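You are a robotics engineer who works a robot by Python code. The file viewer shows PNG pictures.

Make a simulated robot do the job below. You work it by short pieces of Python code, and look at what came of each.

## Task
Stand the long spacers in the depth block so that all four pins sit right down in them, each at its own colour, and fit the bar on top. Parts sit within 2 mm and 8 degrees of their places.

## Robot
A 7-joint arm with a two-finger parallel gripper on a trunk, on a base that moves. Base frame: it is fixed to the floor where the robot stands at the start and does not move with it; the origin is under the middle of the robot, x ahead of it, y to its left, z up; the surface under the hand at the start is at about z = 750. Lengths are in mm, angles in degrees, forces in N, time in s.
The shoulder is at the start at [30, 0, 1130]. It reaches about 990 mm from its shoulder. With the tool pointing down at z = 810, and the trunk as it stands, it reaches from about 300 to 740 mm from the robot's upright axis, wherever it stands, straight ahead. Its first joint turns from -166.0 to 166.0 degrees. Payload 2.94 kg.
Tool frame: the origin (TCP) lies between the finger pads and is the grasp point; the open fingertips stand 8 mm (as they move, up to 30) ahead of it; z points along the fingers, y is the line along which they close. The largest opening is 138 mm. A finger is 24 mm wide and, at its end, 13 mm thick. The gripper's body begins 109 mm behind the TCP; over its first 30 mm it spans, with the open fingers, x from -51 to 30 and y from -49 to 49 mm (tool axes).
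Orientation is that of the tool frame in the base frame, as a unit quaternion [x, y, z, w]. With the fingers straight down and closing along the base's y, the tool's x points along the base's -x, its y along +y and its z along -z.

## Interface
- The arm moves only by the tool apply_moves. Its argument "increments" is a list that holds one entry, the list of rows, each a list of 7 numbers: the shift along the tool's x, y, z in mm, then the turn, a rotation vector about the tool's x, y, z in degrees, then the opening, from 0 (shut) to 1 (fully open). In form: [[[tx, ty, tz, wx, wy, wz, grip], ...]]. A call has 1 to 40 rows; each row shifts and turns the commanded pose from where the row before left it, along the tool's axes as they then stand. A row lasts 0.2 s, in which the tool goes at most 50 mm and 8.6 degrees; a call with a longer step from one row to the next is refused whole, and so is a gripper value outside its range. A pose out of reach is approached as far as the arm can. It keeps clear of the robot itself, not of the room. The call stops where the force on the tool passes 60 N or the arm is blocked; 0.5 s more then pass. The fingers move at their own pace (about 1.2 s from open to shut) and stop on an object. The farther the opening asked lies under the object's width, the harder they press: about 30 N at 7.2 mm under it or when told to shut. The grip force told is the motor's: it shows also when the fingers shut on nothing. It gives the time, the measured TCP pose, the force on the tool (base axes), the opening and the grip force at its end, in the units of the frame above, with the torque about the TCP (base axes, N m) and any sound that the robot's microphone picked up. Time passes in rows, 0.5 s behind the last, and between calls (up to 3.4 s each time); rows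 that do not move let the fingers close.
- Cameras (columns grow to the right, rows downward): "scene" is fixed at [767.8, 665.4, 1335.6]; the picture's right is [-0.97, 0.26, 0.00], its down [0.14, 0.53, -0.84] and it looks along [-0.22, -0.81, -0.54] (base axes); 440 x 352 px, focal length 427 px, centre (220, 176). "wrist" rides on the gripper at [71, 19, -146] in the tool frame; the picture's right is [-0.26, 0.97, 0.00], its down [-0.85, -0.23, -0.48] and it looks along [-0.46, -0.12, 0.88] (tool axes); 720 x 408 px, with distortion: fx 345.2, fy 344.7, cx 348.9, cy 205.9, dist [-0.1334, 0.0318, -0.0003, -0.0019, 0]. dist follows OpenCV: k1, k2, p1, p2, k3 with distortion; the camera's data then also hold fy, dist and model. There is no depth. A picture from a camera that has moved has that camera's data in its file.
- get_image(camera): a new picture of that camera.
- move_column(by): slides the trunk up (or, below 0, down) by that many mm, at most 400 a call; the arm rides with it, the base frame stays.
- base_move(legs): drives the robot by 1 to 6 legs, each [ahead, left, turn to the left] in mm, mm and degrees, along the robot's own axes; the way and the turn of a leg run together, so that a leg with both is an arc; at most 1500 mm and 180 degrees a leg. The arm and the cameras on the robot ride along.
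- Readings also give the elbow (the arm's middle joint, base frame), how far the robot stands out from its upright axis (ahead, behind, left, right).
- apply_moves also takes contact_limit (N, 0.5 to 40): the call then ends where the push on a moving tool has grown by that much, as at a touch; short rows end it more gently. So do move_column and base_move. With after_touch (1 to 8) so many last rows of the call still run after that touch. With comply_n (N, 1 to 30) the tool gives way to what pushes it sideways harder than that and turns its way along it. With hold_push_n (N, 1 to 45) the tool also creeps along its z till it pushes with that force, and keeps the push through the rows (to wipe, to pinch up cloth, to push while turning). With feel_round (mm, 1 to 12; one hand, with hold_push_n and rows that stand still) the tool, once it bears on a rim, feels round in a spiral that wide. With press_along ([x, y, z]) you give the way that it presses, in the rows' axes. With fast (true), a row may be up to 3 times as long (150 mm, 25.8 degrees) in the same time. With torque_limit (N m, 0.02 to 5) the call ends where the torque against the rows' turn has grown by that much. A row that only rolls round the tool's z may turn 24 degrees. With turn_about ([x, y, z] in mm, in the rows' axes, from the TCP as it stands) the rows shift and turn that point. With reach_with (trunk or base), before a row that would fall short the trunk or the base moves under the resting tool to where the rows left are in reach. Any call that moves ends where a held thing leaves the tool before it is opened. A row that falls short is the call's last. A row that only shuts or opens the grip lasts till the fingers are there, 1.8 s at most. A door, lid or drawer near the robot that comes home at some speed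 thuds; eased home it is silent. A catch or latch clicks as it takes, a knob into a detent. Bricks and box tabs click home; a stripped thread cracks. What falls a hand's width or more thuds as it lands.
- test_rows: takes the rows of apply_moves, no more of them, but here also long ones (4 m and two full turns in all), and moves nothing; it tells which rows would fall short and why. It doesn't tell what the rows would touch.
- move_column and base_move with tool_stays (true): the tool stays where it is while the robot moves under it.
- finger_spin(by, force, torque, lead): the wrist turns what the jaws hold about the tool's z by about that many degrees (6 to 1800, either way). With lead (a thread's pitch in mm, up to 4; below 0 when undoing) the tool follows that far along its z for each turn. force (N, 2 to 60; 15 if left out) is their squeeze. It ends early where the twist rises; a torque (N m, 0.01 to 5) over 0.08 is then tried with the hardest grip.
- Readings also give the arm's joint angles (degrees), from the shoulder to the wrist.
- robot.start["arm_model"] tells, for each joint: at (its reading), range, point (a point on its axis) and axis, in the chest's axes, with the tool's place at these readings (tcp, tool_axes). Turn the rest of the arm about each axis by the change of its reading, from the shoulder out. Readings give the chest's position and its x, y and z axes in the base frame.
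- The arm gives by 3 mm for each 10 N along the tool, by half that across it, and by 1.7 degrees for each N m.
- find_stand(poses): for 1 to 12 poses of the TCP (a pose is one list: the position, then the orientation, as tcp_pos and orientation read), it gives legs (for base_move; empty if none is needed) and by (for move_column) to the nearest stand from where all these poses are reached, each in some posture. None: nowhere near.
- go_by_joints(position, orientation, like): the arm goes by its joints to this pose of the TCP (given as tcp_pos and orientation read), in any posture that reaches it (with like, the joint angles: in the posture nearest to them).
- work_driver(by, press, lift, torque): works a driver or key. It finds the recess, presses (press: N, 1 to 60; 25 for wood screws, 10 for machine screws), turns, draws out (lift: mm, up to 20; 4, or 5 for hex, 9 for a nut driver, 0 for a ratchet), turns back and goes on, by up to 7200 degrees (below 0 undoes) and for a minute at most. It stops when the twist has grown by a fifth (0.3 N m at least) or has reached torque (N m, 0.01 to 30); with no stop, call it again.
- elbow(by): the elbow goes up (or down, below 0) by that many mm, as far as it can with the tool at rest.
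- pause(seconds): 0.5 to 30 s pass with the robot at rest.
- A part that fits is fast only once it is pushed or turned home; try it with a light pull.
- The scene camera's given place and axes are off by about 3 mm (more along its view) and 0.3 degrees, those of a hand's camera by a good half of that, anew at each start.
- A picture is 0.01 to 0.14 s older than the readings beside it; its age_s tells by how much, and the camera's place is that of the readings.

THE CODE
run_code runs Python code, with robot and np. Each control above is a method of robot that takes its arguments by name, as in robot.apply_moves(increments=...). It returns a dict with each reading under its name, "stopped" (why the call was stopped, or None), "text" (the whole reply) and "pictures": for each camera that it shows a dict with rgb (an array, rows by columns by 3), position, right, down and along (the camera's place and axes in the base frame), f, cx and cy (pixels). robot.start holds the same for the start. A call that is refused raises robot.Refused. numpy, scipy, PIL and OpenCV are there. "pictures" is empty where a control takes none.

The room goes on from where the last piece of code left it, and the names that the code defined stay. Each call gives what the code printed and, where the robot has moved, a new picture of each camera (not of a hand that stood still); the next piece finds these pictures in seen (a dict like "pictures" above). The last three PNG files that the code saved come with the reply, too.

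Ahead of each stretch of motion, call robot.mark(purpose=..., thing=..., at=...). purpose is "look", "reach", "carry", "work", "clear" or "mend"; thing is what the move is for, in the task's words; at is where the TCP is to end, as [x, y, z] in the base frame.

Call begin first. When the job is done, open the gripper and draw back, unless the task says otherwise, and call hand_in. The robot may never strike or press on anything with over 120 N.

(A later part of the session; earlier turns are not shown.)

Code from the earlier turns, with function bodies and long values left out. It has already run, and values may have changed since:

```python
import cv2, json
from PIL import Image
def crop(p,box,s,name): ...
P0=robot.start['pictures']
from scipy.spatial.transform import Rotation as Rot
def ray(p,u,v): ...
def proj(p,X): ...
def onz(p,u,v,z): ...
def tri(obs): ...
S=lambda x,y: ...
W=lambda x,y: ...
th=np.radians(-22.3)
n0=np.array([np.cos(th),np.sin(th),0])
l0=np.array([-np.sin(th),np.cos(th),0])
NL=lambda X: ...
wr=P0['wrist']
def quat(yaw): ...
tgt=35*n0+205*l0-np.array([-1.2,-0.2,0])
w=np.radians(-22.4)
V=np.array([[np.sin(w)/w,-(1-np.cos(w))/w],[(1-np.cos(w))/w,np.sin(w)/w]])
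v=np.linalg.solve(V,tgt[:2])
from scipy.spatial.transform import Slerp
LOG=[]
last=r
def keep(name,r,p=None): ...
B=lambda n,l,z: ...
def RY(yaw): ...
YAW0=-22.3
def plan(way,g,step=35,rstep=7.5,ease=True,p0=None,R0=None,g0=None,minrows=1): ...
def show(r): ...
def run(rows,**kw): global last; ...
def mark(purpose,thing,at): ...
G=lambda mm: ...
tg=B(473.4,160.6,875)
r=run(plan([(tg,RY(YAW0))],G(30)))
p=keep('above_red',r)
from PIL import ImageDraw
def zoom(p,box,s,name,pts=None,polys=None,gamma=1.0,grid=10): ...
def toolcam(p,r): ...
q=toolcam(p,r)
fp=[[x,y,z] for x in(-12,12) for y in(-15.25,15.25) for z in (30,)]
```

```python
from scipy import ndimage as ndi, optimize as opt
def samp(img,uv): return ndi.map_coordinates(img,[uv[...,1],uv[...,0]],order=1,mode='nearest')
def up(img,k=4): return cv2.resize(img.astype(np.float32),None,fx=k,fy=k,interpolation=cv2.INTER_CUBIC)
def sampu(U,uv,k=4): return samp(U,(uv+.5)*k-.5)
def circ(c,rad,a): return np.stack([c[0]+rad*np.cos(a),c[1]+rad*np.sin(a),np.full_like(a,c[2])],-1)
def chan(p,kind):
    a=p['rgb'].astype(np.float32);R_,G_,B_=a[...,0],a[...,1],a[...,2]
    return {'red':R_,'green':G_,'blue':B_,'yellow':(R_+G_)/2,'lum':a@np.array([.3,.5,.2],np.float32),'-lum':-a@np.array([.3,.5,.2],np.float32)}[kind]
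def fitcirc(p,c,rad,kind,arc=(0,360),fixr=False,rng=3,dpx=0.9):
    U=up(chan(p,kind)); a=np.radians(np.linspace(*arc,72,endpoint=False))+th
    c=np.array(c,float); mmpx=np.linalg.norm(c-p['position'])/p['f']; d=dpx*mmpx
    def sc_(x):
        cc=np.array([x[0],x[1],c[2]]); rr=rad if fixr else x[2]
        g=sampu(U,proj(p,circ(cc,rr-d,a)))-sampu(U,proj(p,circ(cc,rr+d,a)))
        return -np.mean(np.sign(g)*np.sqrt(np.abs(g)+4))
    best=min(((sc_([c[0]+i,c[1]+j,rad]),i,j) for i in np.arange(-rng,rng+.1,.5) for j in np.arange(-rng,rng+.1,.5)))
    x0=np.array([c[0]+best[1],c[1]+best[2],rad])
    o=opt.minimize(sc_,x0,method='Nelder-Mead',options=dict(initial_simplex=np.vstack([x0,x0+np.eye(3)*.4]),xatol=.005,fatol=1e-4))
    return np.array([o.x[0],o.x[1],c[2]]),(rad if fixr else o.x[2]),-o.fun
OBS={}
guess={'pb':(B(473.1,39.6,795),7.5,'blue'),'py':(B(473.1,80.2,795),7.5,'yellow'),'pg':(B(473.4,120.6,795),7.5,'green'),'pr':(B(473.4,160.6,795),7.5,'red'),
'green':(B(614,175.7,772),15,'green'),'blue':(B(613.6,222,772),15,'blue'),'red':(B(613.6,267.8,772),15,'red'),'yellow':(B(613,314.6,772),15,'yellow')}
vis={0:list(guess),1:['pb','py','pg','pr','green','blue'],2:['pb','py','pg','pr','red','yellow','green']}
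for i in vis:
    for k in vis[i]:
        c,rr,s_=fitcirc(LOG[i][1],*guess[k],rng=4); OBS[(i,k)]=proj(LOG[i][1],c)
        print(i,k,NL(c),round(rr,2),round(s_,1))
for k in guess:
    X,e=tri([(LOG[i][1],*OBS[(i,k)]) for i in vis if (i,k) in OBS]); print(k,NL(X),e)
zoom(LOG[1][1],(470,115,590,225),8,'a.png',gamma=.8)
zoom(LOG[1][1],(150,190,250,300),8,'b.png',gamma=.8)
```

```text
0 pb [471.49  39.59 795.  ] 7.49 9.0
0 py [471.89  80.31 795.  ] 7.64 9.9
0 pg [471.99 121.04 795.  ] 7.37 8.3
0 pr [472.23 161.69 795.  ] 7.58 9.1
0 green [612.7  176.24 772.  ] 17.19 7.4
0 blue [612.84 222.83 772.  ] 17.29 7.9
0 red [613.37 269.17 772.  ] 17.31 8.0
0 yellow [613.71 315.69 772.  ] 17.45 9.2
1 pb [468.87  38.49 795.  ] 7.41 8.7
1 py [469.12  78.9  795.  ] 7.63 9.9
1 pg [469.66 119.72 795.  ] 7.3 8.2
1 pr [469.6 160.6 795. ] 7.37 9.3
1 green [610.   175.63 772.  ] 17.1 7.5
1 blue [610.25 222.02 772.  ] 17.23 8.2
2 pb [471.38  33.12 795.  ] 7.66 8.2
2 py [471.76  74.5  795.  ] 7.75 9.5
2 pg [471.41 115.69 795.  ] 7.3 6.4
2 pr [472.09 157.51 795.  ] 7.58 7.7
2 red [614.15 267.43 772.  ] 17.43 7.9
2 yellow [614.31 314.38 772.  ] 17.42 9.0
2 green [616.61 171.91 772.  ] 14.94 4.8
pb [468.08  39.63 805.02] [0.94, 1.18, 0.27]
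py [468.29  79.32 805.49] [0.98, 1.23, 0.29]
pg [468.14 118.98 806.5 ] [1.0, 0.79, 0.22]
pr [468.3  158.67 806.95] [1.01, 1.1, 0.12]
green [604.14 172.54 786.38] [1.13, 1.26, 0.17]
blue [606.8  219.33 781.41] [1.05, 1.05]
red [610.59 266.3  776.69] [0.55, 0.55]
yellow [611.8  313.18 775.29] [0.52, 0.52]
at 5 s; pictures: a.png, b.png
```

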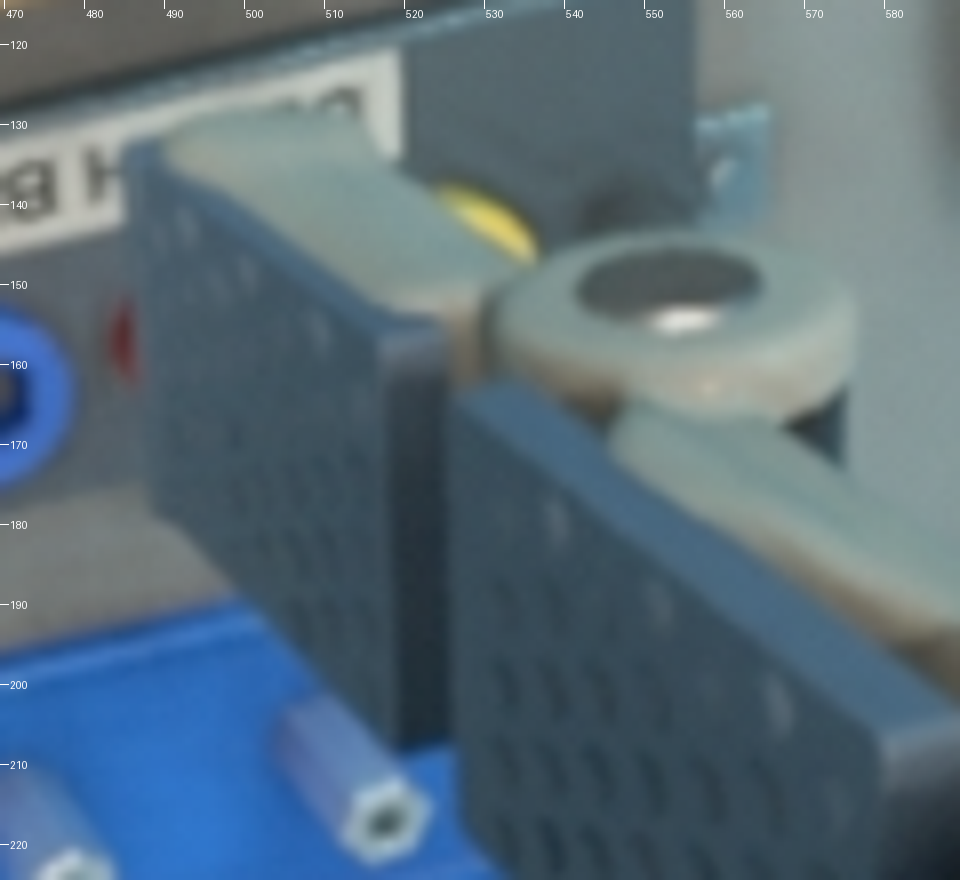

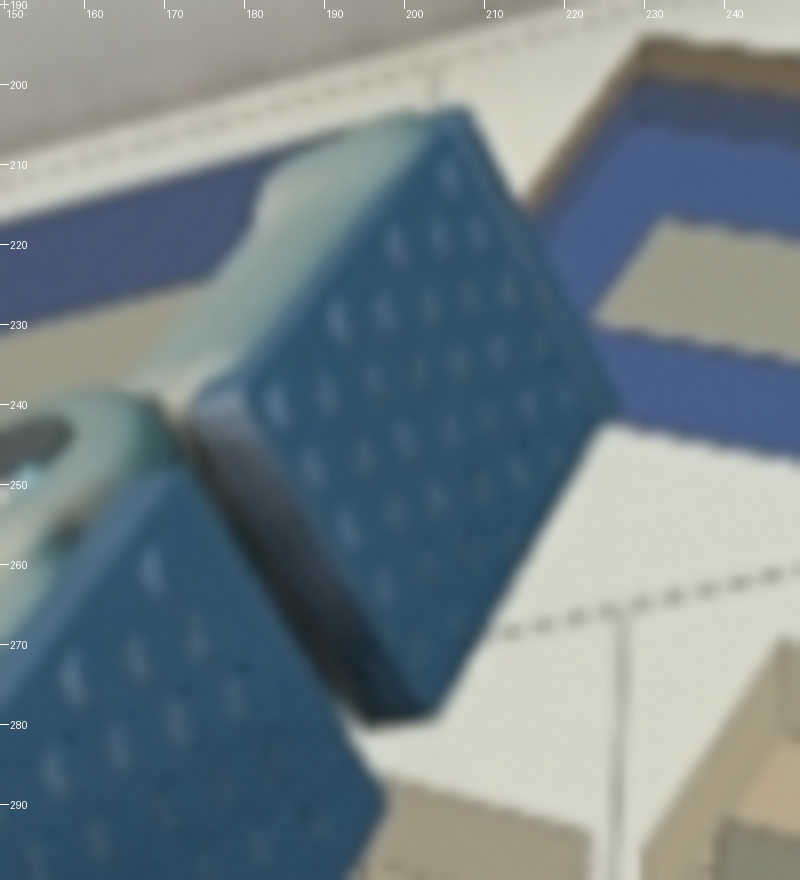

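```python
# nominal camera in tool frame
Cn=np.mean([toolcam(pp,rr)['position'] for _,pp,rr in LOG],0)
An=Rot.from_matrix(np.mean([np.stack([toolcam(pp,rr)[k] for k in('right','down','along')],1) for _,pp,rr in LOG],0))
def adj(p,dt,dr):
    A=np.stack([p['right'],p['down'],p['along']],1); A=Rot.from_matrix(A)
    q=dict(p); q['position']=np.array(p['position'])+(A*An.inv()).apply(dt)
    M=(A*Rot.from_rotvec(dr,degrees=True)).as_matrix(); q['right'],q['down'],q['along']=M.T; return q
tc=dict(LOG[0][1]); tc['position']=Cn; tc['right'],tc['down'],tc['along']=An.as_matrix().T
FO=[(0,1,1,0,484.5,132.3),(0,-1,1,0,487.5,178.7),(0,1,1,1,517,157),(0,-1,1,1,518,208.5),(0,1,-1,0,207.7,202.7),(0,-1,-1,0,227.5,241),(0,1,-1,1,180,239.5),(0,-1,-1,1,204.3,279.5),
(1,1,-1,0,312.5,160.8),(1,-1,-1,0,325.3,198.5),(1,1,-1,1,302.5,190),(1,-1,-1,1,318.5,229.5),(1,1,1,0,368.3,145.3),(1,1,1,1,376.5,170.5)]
def res(x,vb=False):
    dt,dr=x[:3],x[3:6];w,z0,z1,L,gap=x[6:11]; q=adj(tc,dt,dr);o=[]
    for s_,sx,sy,top,u,v in FO:
        X=[sx*w,sy*([68.95,15.25][s_]+gap),[z0,z1][s_]-top*L]; o+=list((proj(q,X)-[u,v])/.6)
    o+=list(dt/1.5)+list(dr/.17)+[(w-12)/.7,(z0-8)/.7,gap/.7]
    pn,pl,pz,pa,bn,bl,bz,ba=x[11:19]
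    for (i,k),uv in OBS.items():
        if (i,k)==(2,'green'): continue
        if k in('pb','py','pg','pr'):
            j=['pb','py','pg','pr'].index(k)-3; X=B(pn+j*40*np.sin(pa),pl+j*40*np.cos(pa),pz)
        else:
            j=['green','blue','red','yellow'].index(k); X=B(bn+j*46*np.sin(ba),bl+j*46*np.cos(ba),bz)
        d=x[19+6*i:25+6*i]
        o+=list((proj(adj(LOG[i][1],dt+d[:3],dr+d[3:]),X)-uv)/.2)
    for i in range(3): o+=list(x[19+6*i:22+6*i]/([2.5,2.5,.4] if i==0 else .4))+list(x[22+6*i:25+6*i]/(.2 if i==0 else .05))
    return np.array(o)
x0=np.r_[np.zeros(6),12,8,28,25,0,470,158,802,0,612,175,777,0,np.zeros(18)]
o=opt.least_squares(res,x0);x=o.x
print(Cn,'dt',x[:3],'dr',x[3:6],'finger',x[6:11]);print(x[11:19],np.degrees(x[[14,18]]));print(x[19:].reshape(3,6));print(o.fun)
print(np.sqrt(np.diag(np.linalg.inv(o.jac.T@o.jac)))[:19])
DT,DR=x[:3].copy(),x[3:6].copy()
```

```text
[  71.47   19.13 -145.05] dt [-0.95  1.74  0.35] dr [-0.06 -0.06  0.06] finger [11.65  7.92 28.62 33.63  1.06]
[470.22 160.04 802.61   0.01 609.98 175.22 776.67   0.01] [0.35 0.45]
[[ 0.93 -0.68 -0.    0.04  0.01 -0.06]
 [-0.33 -0.29 -0.06 -0.05 -0.02 -0.01]
 [ 0.31  0.31  0.06  0.02  0.    0.01]]
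[ 0.76 -0.36  2.83 -3.4  -2.11  1.3  -0.04  2.14  0.02  0.16 -1.13 -2.52
  0.53  0.07  1.12  1.42 -2.52  0.75 -2.34  0.04  1.98 -2.88  1.58  1.76
  3.19  0.88 -3.36 -0.1  -0.63  1.16  0.23 -0.36 -0.38  0.38 -0.5  -0.11
  1.52  0.01  0.24  0.01 -0.37 -0.17  0.09  0.03  0.09  0.1  -0.23 -0.36
  0.31  0.22 -0.08  0.14 -0.07 -0.22  0.74  0.68  0.24 -0.1  -0.86 -0.6
  0.24 -0.17  0.08  0.11  0.23 -0.64  0.04 -0.79 -1.23  2.53  1.78 -1.
 -0.81 -0.05 -0.37  0.06  0.24  0.37 -0.27 -0.    0.18  0.03 -0.29 -0.82
 -0.72 -0.15 -1.07 -0.47 -0.14  0.78  0.78  0.16  0.5   0.03  0.18]
[0.34 0.32 0.76 0.11 0.1  0.07 0.09 0.64 0.77 0.31 0.16 0.55 0.43 0.88
 0.   0.76 0.58 1.24 0.  ]
at 5 s; pictures: none, as the robot has not moved
```

```python
cal=lambda p: adj(p,DT,DR)
p=cal(LOG[2][1])
top=onz(p,*OBS[(2,'pr')],802.6);print(NL(top))
for z in (784,786,788,790):
    print(z,proj(p,circ([top[0],top[1],z],7.1,np.linspace(0,6.28,60)))[:,1].min())
tg=B(470.2,159.9,820.5)
mark('reach','red pin',tg)
r=run(plan([(tg,RY(YAW0))],G(26),step=22))
p=keep('at_red',r)
zoom(cal(p),(260,110,440,300),6,'a.png',polys=[proj(cal(p),circ(top,7,np.linspace(0,6.29,40)))])
```

```text
[470.79 159.77 802.6 ]
784 124.59245350216449
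786 125.36114660288963
788 126.141811105925
790 126.93472560758417
t 5.9 stop None NL [469.89 159.32 821.4 ] yaw 0.15 tilt [ 0.02 -0.11] F [-0.61  0.18 -0.3 ] T [-0.03, -0.03, 0.01] w 26.4 ff 0.0
at 6 s; pictures: scene, wrist, a.png
```

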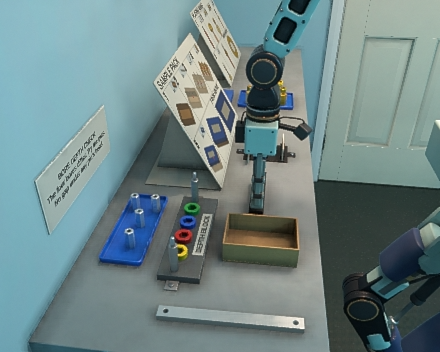

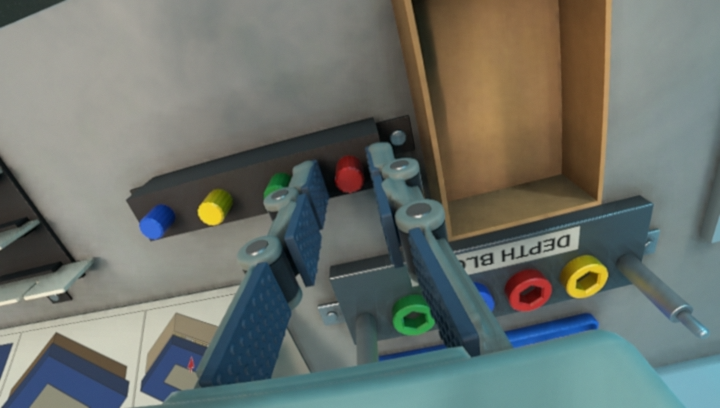

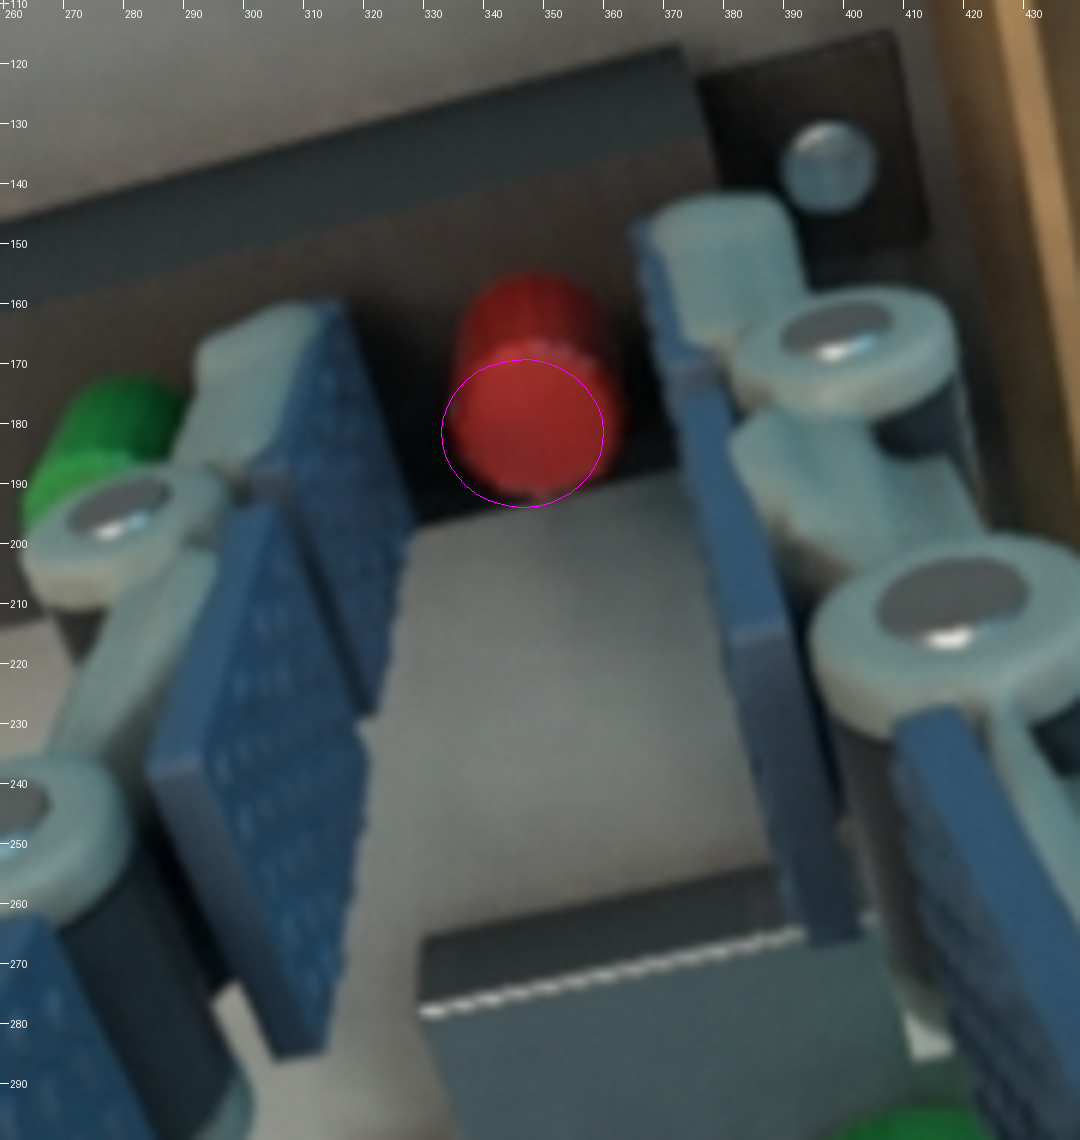

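```python
g=robot.get_image(camera='wrist'); print(g['text']); 
for pp in (LOG[2][1],LOG[3][1],seen['wrist'],g['pictures']['wrist']):
    print(NL(pp['position']),NL(pp['along'])*1000,NL(pp['right'])*1000,pp['age_s'])
for pp in (LOG[3][1],seen['wrist'],g['pictures']['wrist']):
    for k,(c,rad,kind) in {'pb':(B(470,40,802.6),7.3,'blue'),'py':(B(470,80,802.6),7.3,'yellow'),'pr':(B(470,160,802.6),7.3,'red'),'red':(B(610.7,267.2,776.7),17,'red'),'yellow':(B(611,313.2,776.7),17,'yellow')}.items():
        c,rr,s_=fitcirc(cal(pp),c,rad,kind); print(k,NL(c),round(rr,2),round(s_,1))
print(toolcam(LOG[3][1],LOG[3][2])['position'])
print(last['text'])
```

```text
taken
[ 403.25  179.76 1018.4 ] [ 457.36 -127.16 -880.1 ] [267.25 963.58  -0.4 ] 0.052
[398.62 178.4  966.4 ] [ 458.11 -121.88 -880.6 ] [257.46 966.37   0.2 ] 0.038
[398.62 178.4  966.4 ] [ 458.11 -121.88 -880.6 ] [257.46 966.37   0.2 ] 0.038
[398.62 178.4  966.4 ] [ 458.11 -121.88 -880.6 ] [257.46 966.37   0.2 ] 0.038
pb [469.08  41.8  802.6 ] 7.28 7.0
py [469.38  81.62 802.6 ] 7.38 9.6
pr [469.7  161.08 802.6 ] 7.24 7.0
red [609.31 268.1  776.7 ] 17.06 8.0
yellow [609.4  313.81 776.7 ] 17.06 9.5
pb [469.09  42.01 802.6 ] 7.2 6.9
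py [469.38  81.62 802.6 ] 7.38 9.5
pr [469.68 161.09 802.6 ] 7.24 6.9
red [609.3 268.1 776.7] 17.07 7.8
yellow [609.39 313.81 776.7 ] 17.06 9.3
pb [469.1   42.02 802.6 ] 7.21 6.8
py [469.38  81.62 802.6 ] 7.38 9.4
pr [469.69 161.07 802.6 ] 7.23 6.8
red [609.31 268.1  776.7 ] 17.07 7.7
yellow [609.39 313.8  776.7 ] 17.07 9.2
[  71.16   18.99 -145.06]
clock: 5.9
tcp_pos: [495.2, -30.9, 821.4]
orientation: [0.192, 0.981, -0.001, 0.0]
wrist_force: [-0.5, 0.4, -0.3]
wrist_torque: [-0.03, -0.03, 0.01]
width: 26.4
finger_force: 0.0
joint angles: [7.6, 35.6, 1.7, 121.3, -2.4, 23.2, -4.4]
elbow: [343.2, 48.3, 1402.0]
joints allow a turn about the tool's z of: [240.0, -220.0]
trunk travel left (down, up): [-350.0, 104.0]
robot x, y, heading: [113.8, 178.7, -22.7]
stands out: [485.0, 283.0, 283.0, 283.0]
chest position: [112.7, 177.0, 1130.3]
chest axes: [[0.9236, -0.3835, 0.0], [0.3835, 0.9236, 0.0], [0.0, 0.0, 1.0]]
at 6 s; pictures: none, as the robot has not moved
```

```python
cmdP=np.array(last['tcp_pos'])+B(0,0.2,-0.2); cmdR=RY(YAW0)
def go(way,g,**kw):
    """plan from the tracked commanded pose"""
    global cmdP,cmdR
    pk={k:kw.pop(k) for k in('step','rstep','ease','minrows') if k in kw}
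    pre=kw.pop('pre',[]); post=kw.pop('post',[])
    way=[(w,cmdR) if not isinstance(w,tuple) else w for w in way]
    rows=pre+plan(way,g,p0=cmdP,R0=cmdR,**pk)+post
    r=run(rows,**kw)
    if r['stopped']: cmdP=np.array(r['tcp_pos']); cmdR=way[-1][1]; print(r['text'])
    else: cmdP,cmdR=np.array(way[-1][0],float),way[-1][1]
    print('   cmd',NL(cmdP),'meas-cmd',NL(np.array(r['tcp_pos'])-cmdP))
    return r
still=lambda g,k=1:[[0.,0,0,0,0,0,float(g)] for _ in range(k)]
tg=cmdP+B(0,1.4,-2)
mark('reach','red pin',tg)
r=go([tg],G(22),post=still(G(7)))
keep('grip_red',r); graspRed=cmdP.copy()
assert 9<r['width']<16
tg=cmdP+B(0,0,48)
mark('carry','red pin (lift out of the rack)',tg)
r=go([tg],G(7),step=14)
p=keep('lift_red',r)
zoom(LOG[-2][1],(290,110,410,230),7,'a.png')
zoom(p,(290,110,410,230),7,'b.png')
zoom(r['pictures']['scene'],(225,160,295,230),12,'c.png')
```

```text
t 6.5 stop None NL [469.67 161.17 820.1 ] yaw 0.15 tilt [-0.09 -0.13] F [-0.22 -0.52  0.3 ] T [0.0, 0.0, 0.01] w 15.3 ff 21.4
   cmd [469.89 160.92 819.2 ] meas-cmd [-0.22  0.26  0.9 ]
t 7.9 stop None NL [469.09 161.26 866.8 ] yaw 0.15 tilt [-0.09 -0.13] F [-0.06  0.41 -0.7 ] T [0.0, 0.0, 0.01] w 15.3 ff 21.7
   cmd [469.89 160.92 867.2 ] meas-cmd [-0.8   0.34 -0.4 ]
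Traceback (most recent call last):
  File "code11", line 27, in <module>
    zoom(r['pictures']['scene'],(225,160,295,230),12,'c.png')
         ~~~~~~~~~~~~~^^^^^^^^^
KeyError: 'scene'
at 8 s; pictures: scene, wrist, a.png, b.png
```

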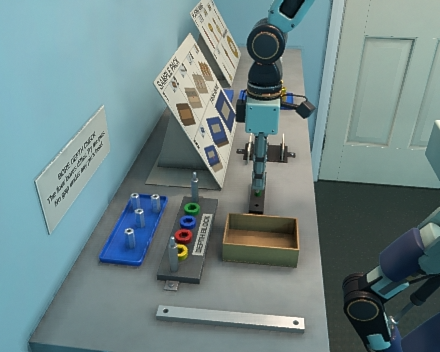

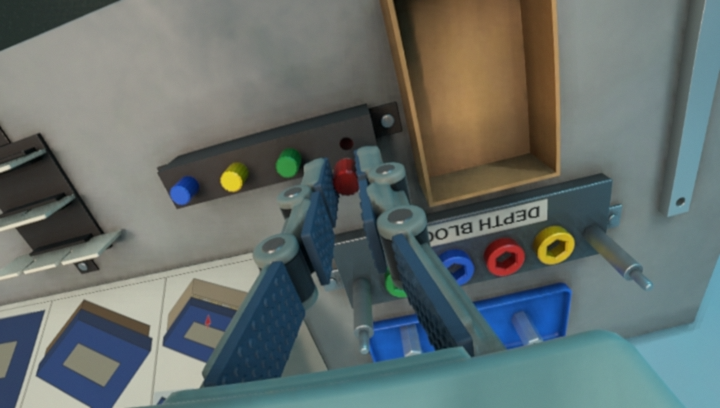

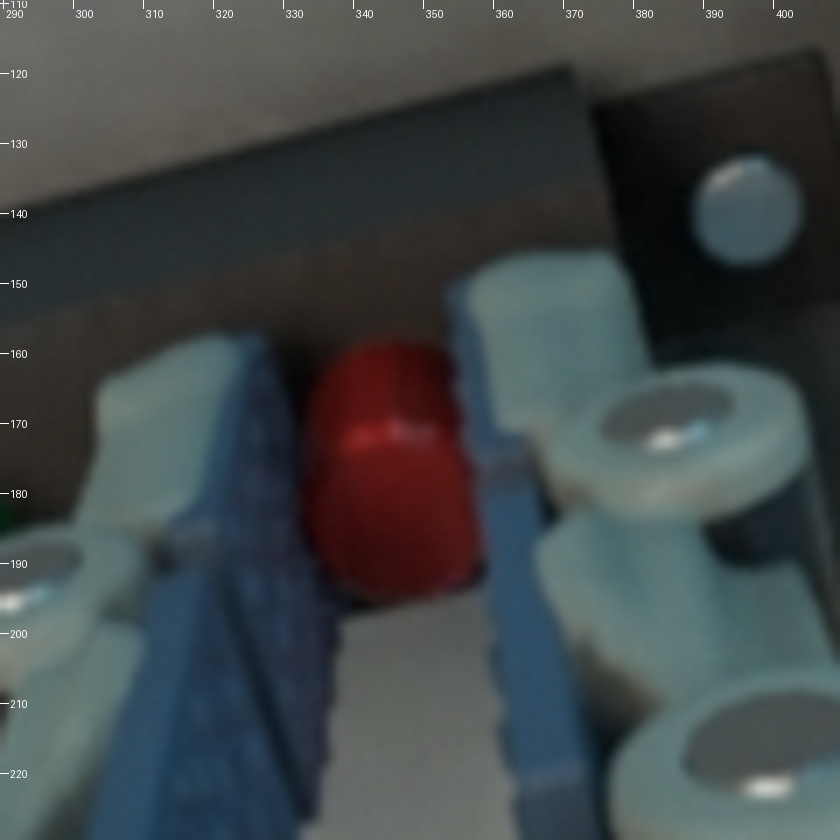

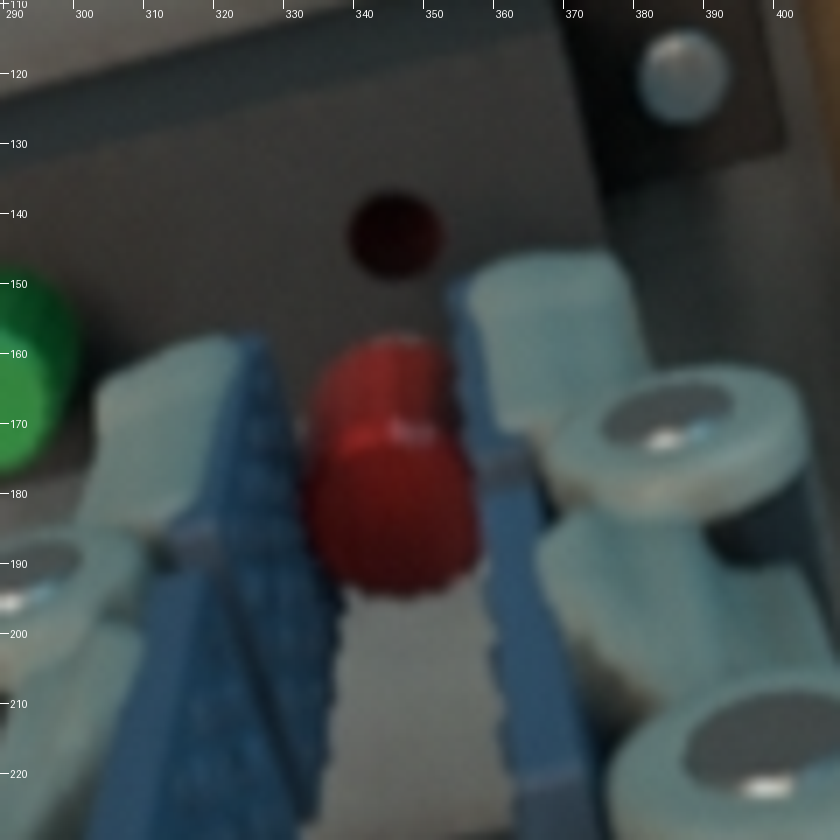

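```python
def scene(k=6):
    ps=[robot.get_image(camera='scene')['pictures']['scene'] for _ in range(k)]
    q=dict(ps[0]); q['rgb']=np.mean([a['rgb'] for a in ps],0).round().astype(np.uint8); return q
def wrist(k=4):
    ps=[robot.get_image(camera='wrist')['pictures']['wrist'] for _ in range(k)]
    q=dict(ps[0]); q['rgb']=np.mean([a['rgb'] for a in ps],0).round().astype(np.uint8); return q
s=scene(); zoom(s,(235,165,285,220),16,'a.png',gamma=.7)
w_=wrist(8); zoom(w_,(325,130,370,200),14,'b.png',gamma=.7)
print(proj(s,[B(470,160,z) for z in (784.6,802.6,832.6,822.6,812.6)]))
q=toolcam(cal(w_),last)
for L in (0,8,10,12,14,16,20,24,28,32): print(L,proj(q,circ([0,0,35+L],3,np.linspace(0,6.28,60)))[:,1].min())
print(proj(q,circ([0,0,35],7.5,np.linspace(0,6.28,60)))[:,1].min(),proj(q,[0,0,17]))
```

```text
[[258.67 203.32]
 [259.09 196.55]
 [259.8  184.92]
 [259.56 188.84]
 [259.32 192.72]]
0 161.24434465426333
8 156.25790463861279
10 155.06704851466594
12 153.89733037451816
14 152.74820283816894
16 151.61913689583128
20 149.41916115123226
24 147.293510905334
28 145.23854348388394
32 143.25084644938875
153.6263953076305 [345.54 179.3 ]
at 8 s; pictures: a.png, b.png
```

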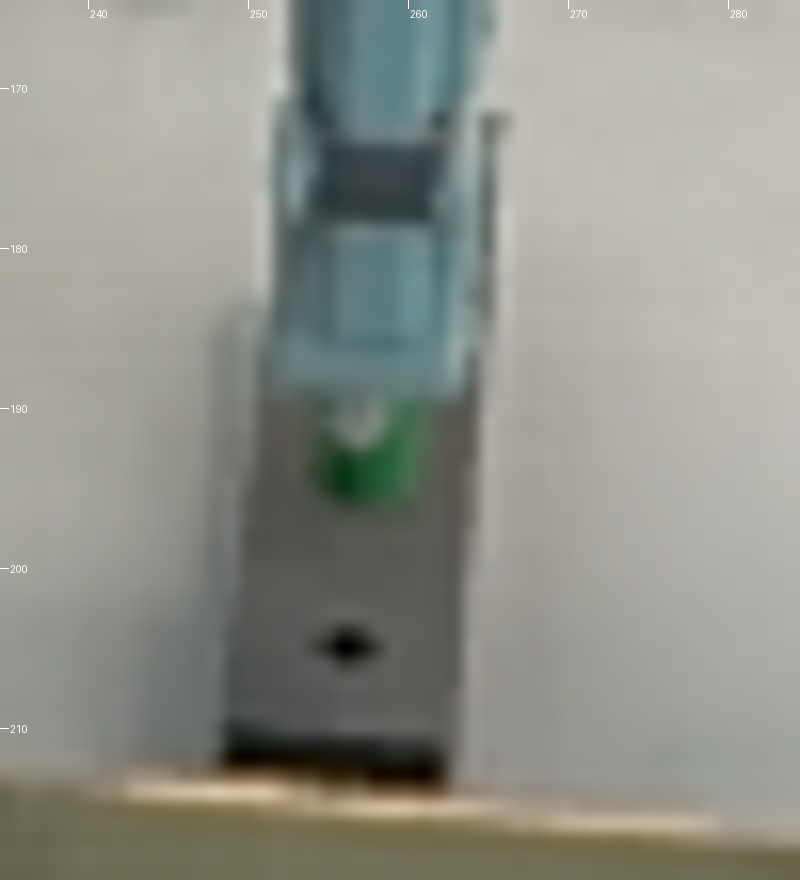

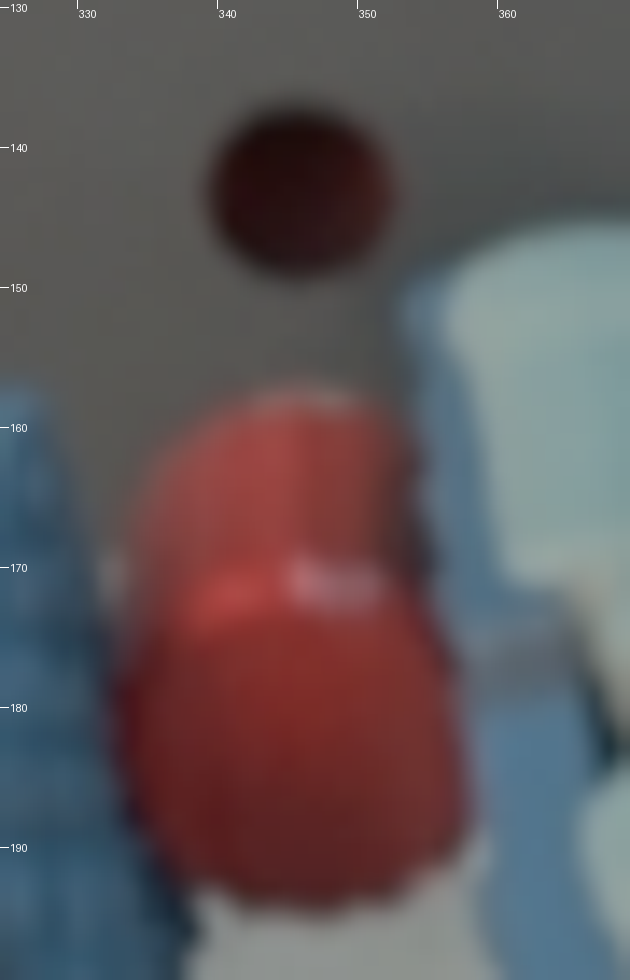

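```python
mark('carry','red pin (back into the rack)',graspRed)
r=go([graspRed+B(0,0,.3)],G(7),step=14,post=still(G(26)))
keep('rel_red',r)
graspG=graspRed+B(-0.2,-40,0)
mark('reach','green pin',graspG)
r=go([graspRed+B(0,0,18),graspRed+B(0,-10,24),graspG+B(0,10,24),graspG+B(0,0,18),graspG],G(26),step=11)
p=keep('at_green',r)
zoom(p,(260,110,440,230),6,'a.png')
```

```text
t 9.3 stop None NL [470.67 161.91 819.5 ] yaw 0.15 tilt [-0.09 -0.13] F [0.07 0.89 0.1 ] T [-0.03, -0.03, 0.02] w 26.0 ff 0.0
   cmd [469.89 160.92 819.5 ] meas-cmd [0.78 0.99 0.  ]
t 11.4 stop None NL [469.66 121.4  819.2 ] yaw 0.15 tilt [-0.13  0.09] F [0.21 1.06 1.4 ] T [0.03, 0.01, 0.0] w 26.0 ff 0.0
   cmd [469.69 120.92 819.2 ] meas-cmd [-0.03  0.48  0.  ]
at 11 s; pictures: scene, wrist, a.png
```

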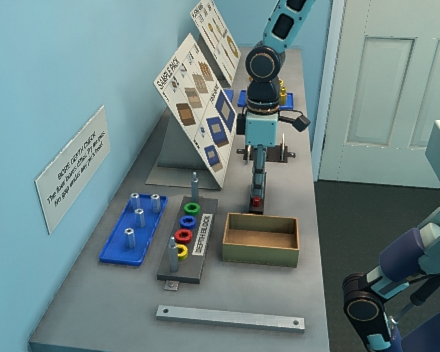

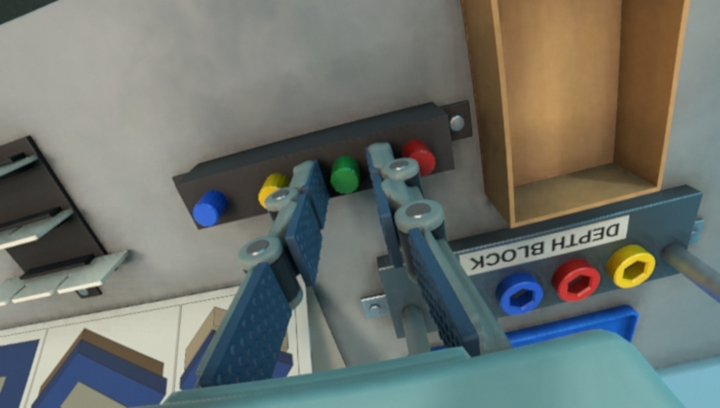

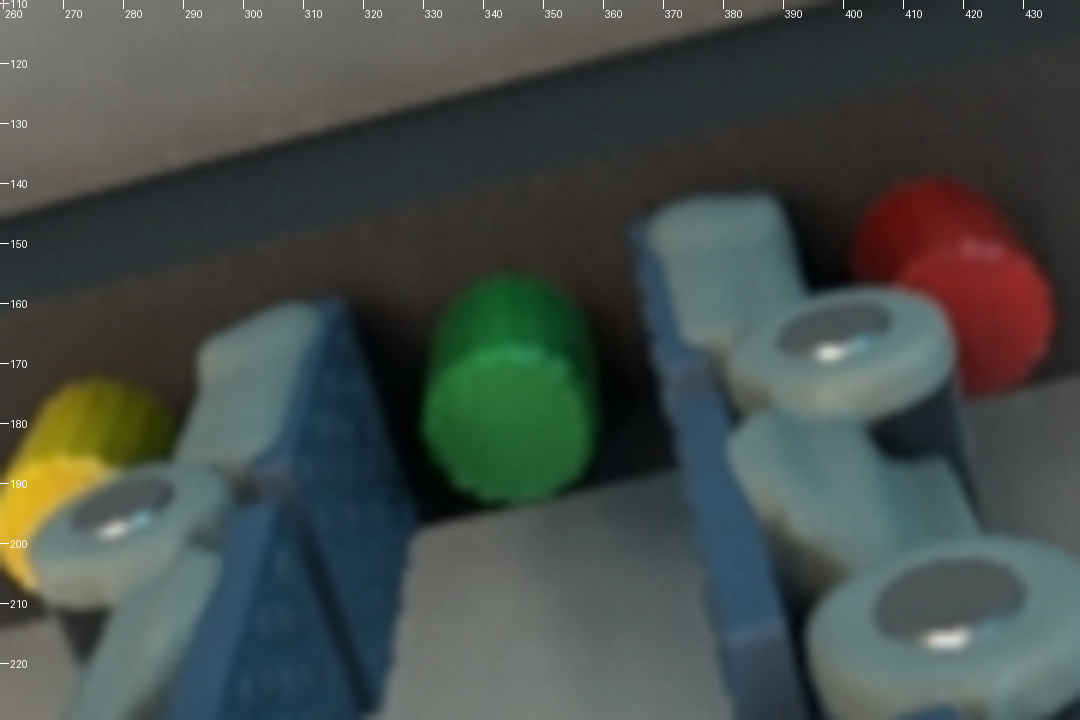

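```python
tg=cmdP+B(0,0,48)
mark('carry','green pin (lift out of the rack)',tg)
r=go([tg],G(7),step=14,pre=still(G(7),4))
w_=keep('lift_green',r,wrist())
s=scene(); zoom(s,(235,160,285,220),14,'a.png',gamma=.7)
zoom(w_,(315,120,380,200),12,'b.png',gamma=.7)
print(proj(s,[B(470,120,z) for z in (784.6,832.6,822.6,812.6,802.6)]))
```

```text
t 14.0 stop None NL [470.49 121.74 868.2 ] yaw 0.15 tilt [0. 0.] F [ 0.22 -1.32 -0.1 ] T [-0.01, 0.01, 0.0] w 15.0 ff 18.4
   cmd [469.69 120.92 867.2 ] meas-cmd [0.81 0.82 1.  ]
[[259.61 192.74]
 [260.72 174.7 ]
 [260.49 178.54]
 [260.25 182.34]
 [260.02 186.09]]
at 14 s; pictures: scene, wrist, a.png, b.png
```

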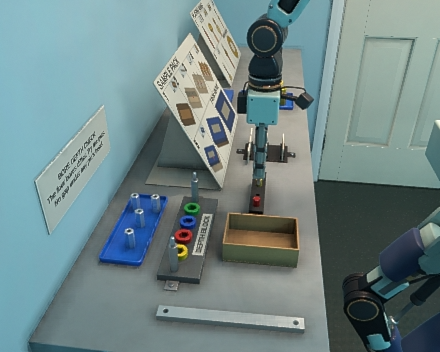

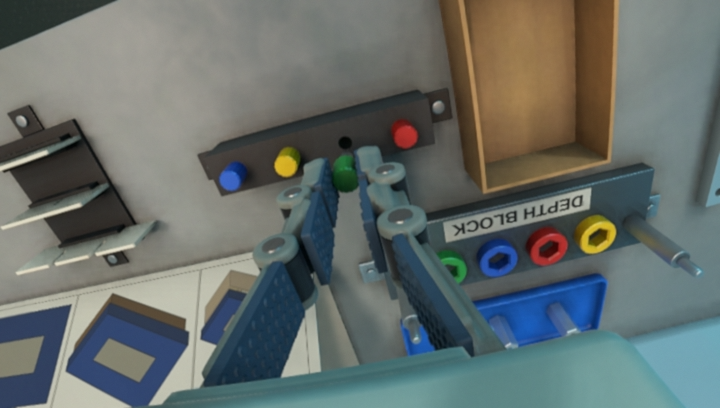

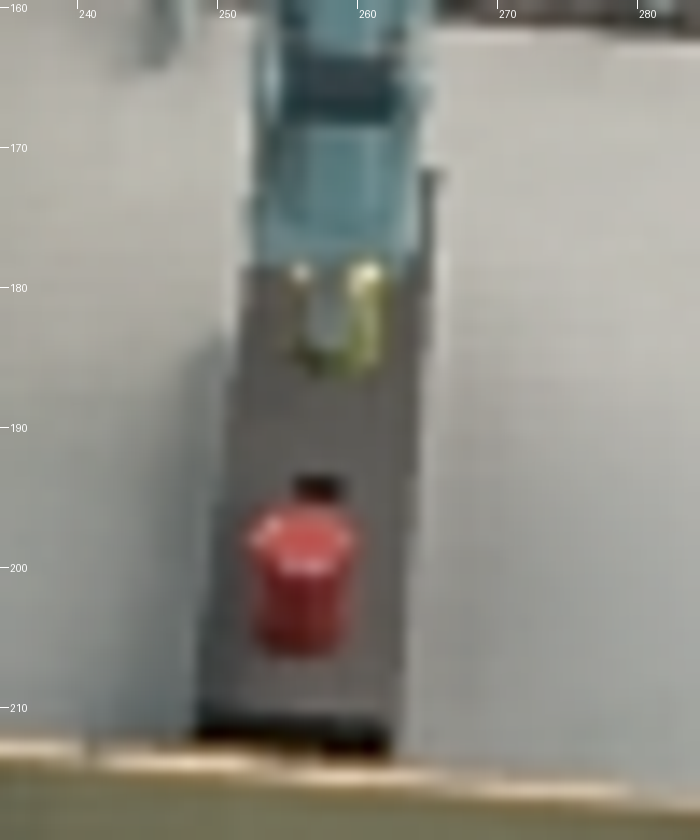

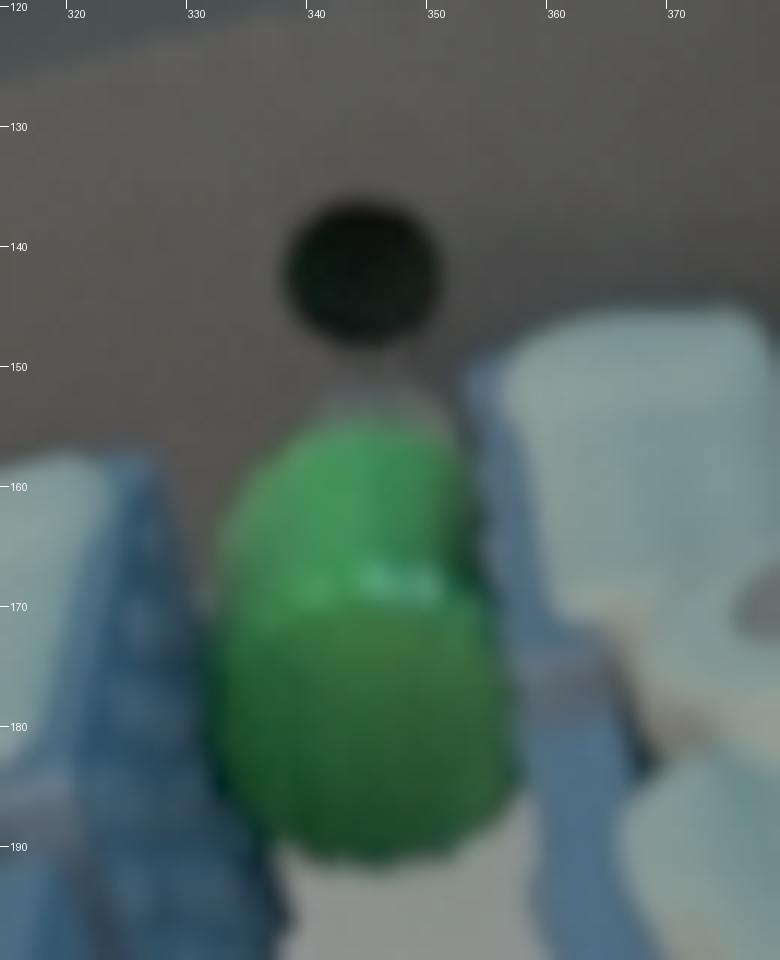

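```python
for i,(nm,pp,rr) in enumerate(LOG): print(i,nm)
zoom(LOG[-1][1],(380,70,470,160),10,'a.png',gamma=.7)
zoom(LOG[7][1],(400,80,490,180),10,'b.png',gamma=.7)
zoom(LOG[0][1],(360,225,510,295),9,'c.png',gamma=.9)
```

```text
0 start
1 base
2 above_red
3 at_red
4 grip_red
5 lift_red
6 rel_red
7 at_green
8 lift_green
at 14 s; pictures: a.png, b.png, c.png
```

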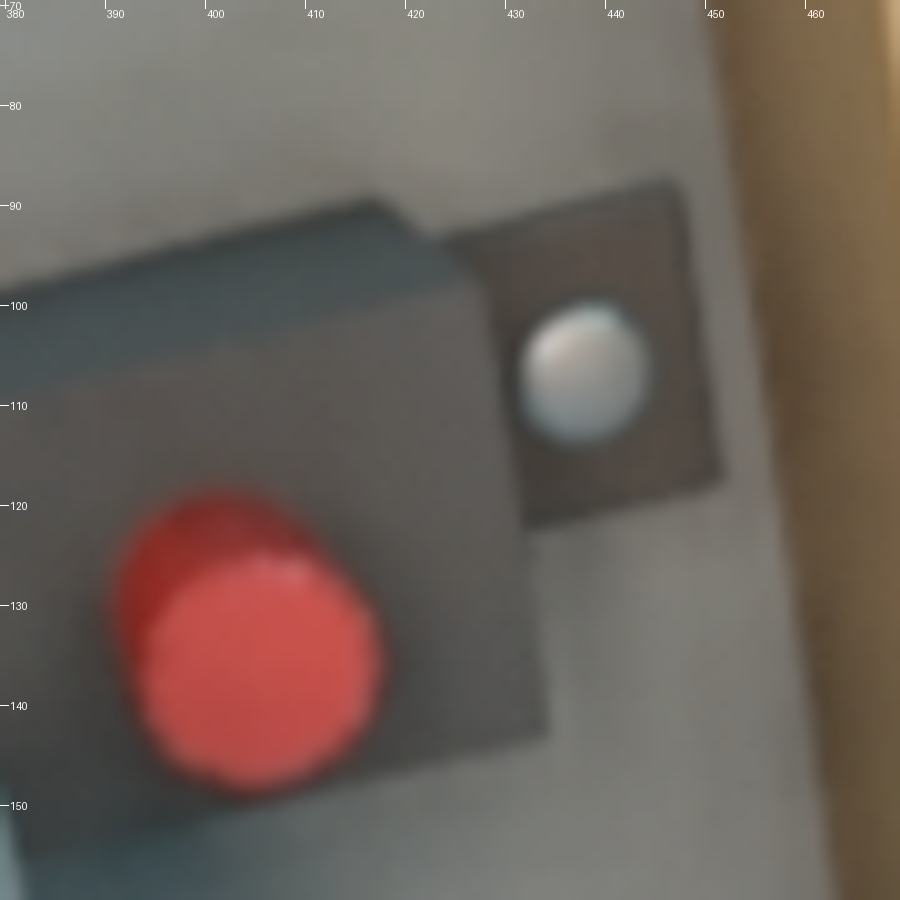

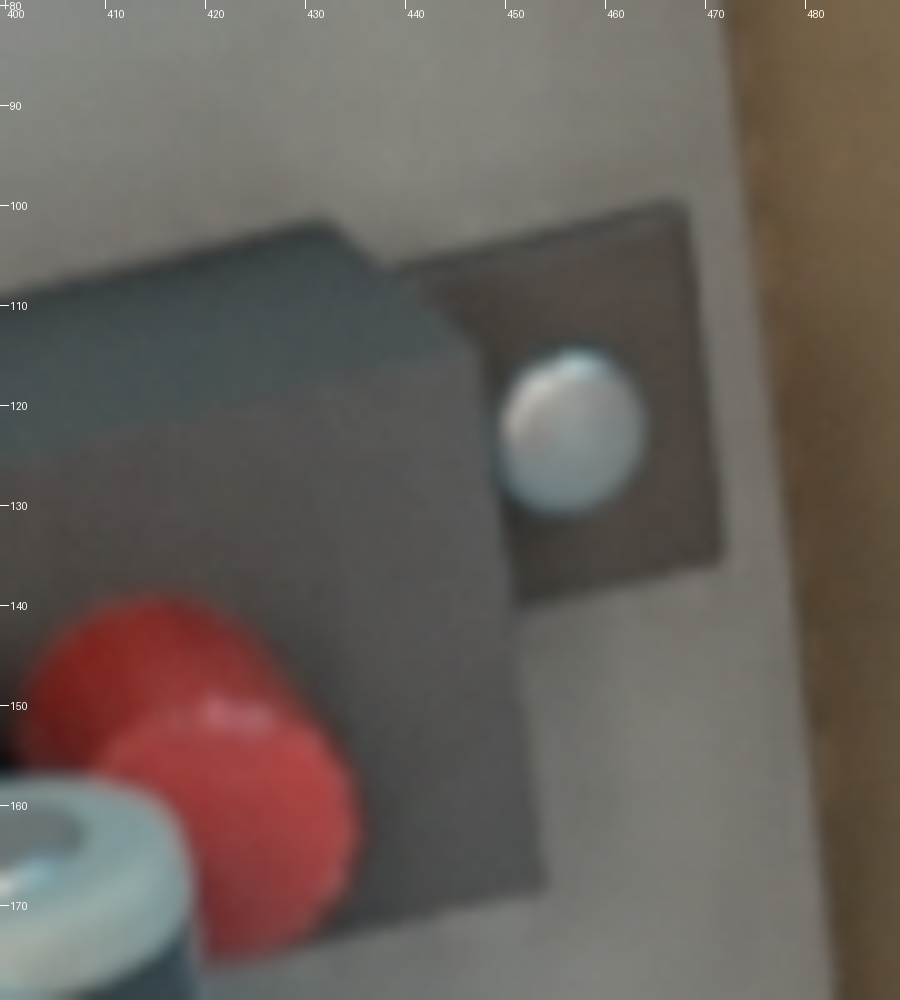

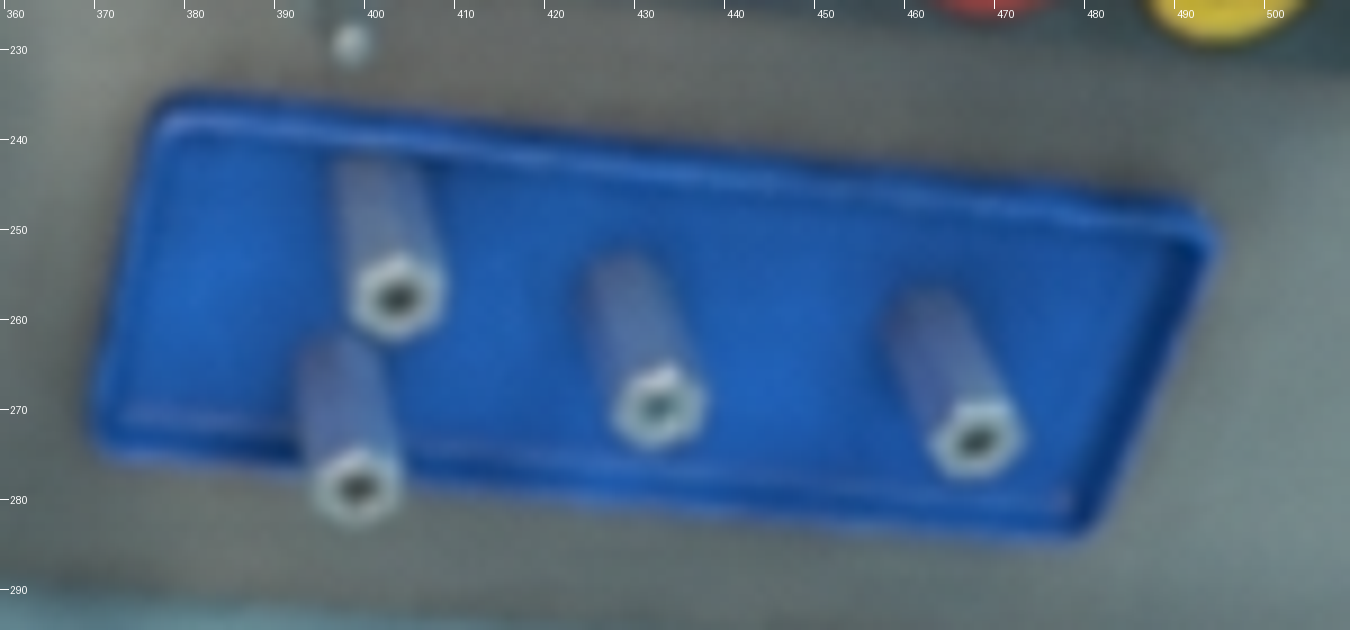

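```python
def vert(p,top_uv,ztop,bot_uv):
    T=onz(p,*top_uv,ztop); zs=np.arange(ztop-70,ztop,.1)
    e=np.linalg.norm(proj(p,np.stack([np.full_like(zs,T[0]),np.full_like(zs,T[1]),zs],1))-bot_uv,axis=1)
    return NL(T),zs[e.argmin()],e.min()
print(vert(cal(LOG[8][1]),(427.7,97.5),784.6,(417.2,89.0)),vert(cal(LOG[7][1]),(447,113.7),784.6,(432,101.2)))
print(tri([(cal(LOG[8][1]),434.5,143.3),(cal(LOG[7][1]),454.3,168.4)]))
for zt in (792,795,798):
    print(zt,[NL(onz(cal(LOG[0][1]),u,v,zt)) for u,v in[(403.7,257.7),(399.2,278.7),(432.7,269.7),(468.2,273.6)]])
    print('   ',[NL(onz(cal(LOG[2][1]),u,v,zt)) for u,v in[(413.7,348.3),(533.8,335.7)]])
    print('   ',vert(cal(LOG[2][1]),(533.8,335.7),zt,(520,309.5)))
```

```text
(array([454.01, 181.84, 784.6 ]), np.float64(748.6000000000078), np.float64(0.8723749390485238)) (array([453.72, 181.85, 784.6 ]), np.float64(749.900000000008), np.float64(0.8356859221893418))
(array([518.62, -16.6 , 784.36]), [0.22, 0.22])
792 [array([695.2 , 168.89, 792.  ]), array([741.24, 170.37, 792.  ]), array([715.08, 224.51, 792.  ]), array([717.14, 290.29, 792.  ])]
    [array([694.64, 167.36, 792.  ]), array([715.9 , 288.55, 792.  ])]
    (array([715.9 , 288.55, 792.  ]), np.float64(755.3000000000076), np.float64(0.5009418797336097))
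795 [array([693.02, 168.03, 795.  ]), array([738.76, 169.5 , 795.  ]), array([712.77, 223.29, 795.  ]), array([714.82, 288.64, 795.  ])]
    [array([690.78, 167.54, 795.  ]), array([711.76, 287.13, 795.  ])]
    (array([711.76, 287.13, 795.  ]), np.float64(758.8000000000077), np.float64(0.5007954722822464))
798 [array([690.83, 167.16, 798.  ]), array([736.28, 168.62, 798.  ]), array([710.46, 222.07, 798.  ]), array([712.49, 286.99, 798.  ])]
    [array([686.93, 167.73, 798.  ]), array([707.63, 285.71, 798.  ])]
    (array([707.63, 285.71, 798.  ]), np.float64(762.3000000000078), np.float64(0.5008451756762254))
at 14 s; pictures: none, as the robot has not moved
```

```python
mark('carry','green pin (back into the rack)',graspG)
r=go([graspG+B(0,0,.3)],G(7),step=14,post=still(G(26)))
keep('rel_green',r)
graspY=graspG+B(-0.2,-40.1,0)
mark('reach','yellow pin',graspY)
r=go([graspG+B(0,0,18),graspG+B(0,-10,24),graspY+B(0,10,24),graspY+B(0,0,18),graspY],G(26),step=11)
p=keep('at_yellow',r)
zoom(p,(260,110,440,230),6,'a.png')
```

```text
t 15.5 stop None NL [470.66 122.13 820.5 ] yaw 0.15 tilt [-0.13  0.09] F [-0.34  0.29 -0.7 ] T [0.0, 0.0, 0.01] w 25.9 ff 0.1
   cmd [469.69 120.92 819.5 ] meas-cmd [0.97 1.21 1.  ]
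t 17.6 stop None NL [470.61  81.14 819.  ] yaw 0.15 tilt [-0.13  0.09] F [0.19 0.08 0.  ] T [0.02, 0.0, 0.01] w 25.9 ff 0.2
   cmd [469.49  80.82 819.2 ] meas-cmd [ 1.12  0.33 -0.2 ]
at 18 s; pictures: scene, wrist, a.png
```

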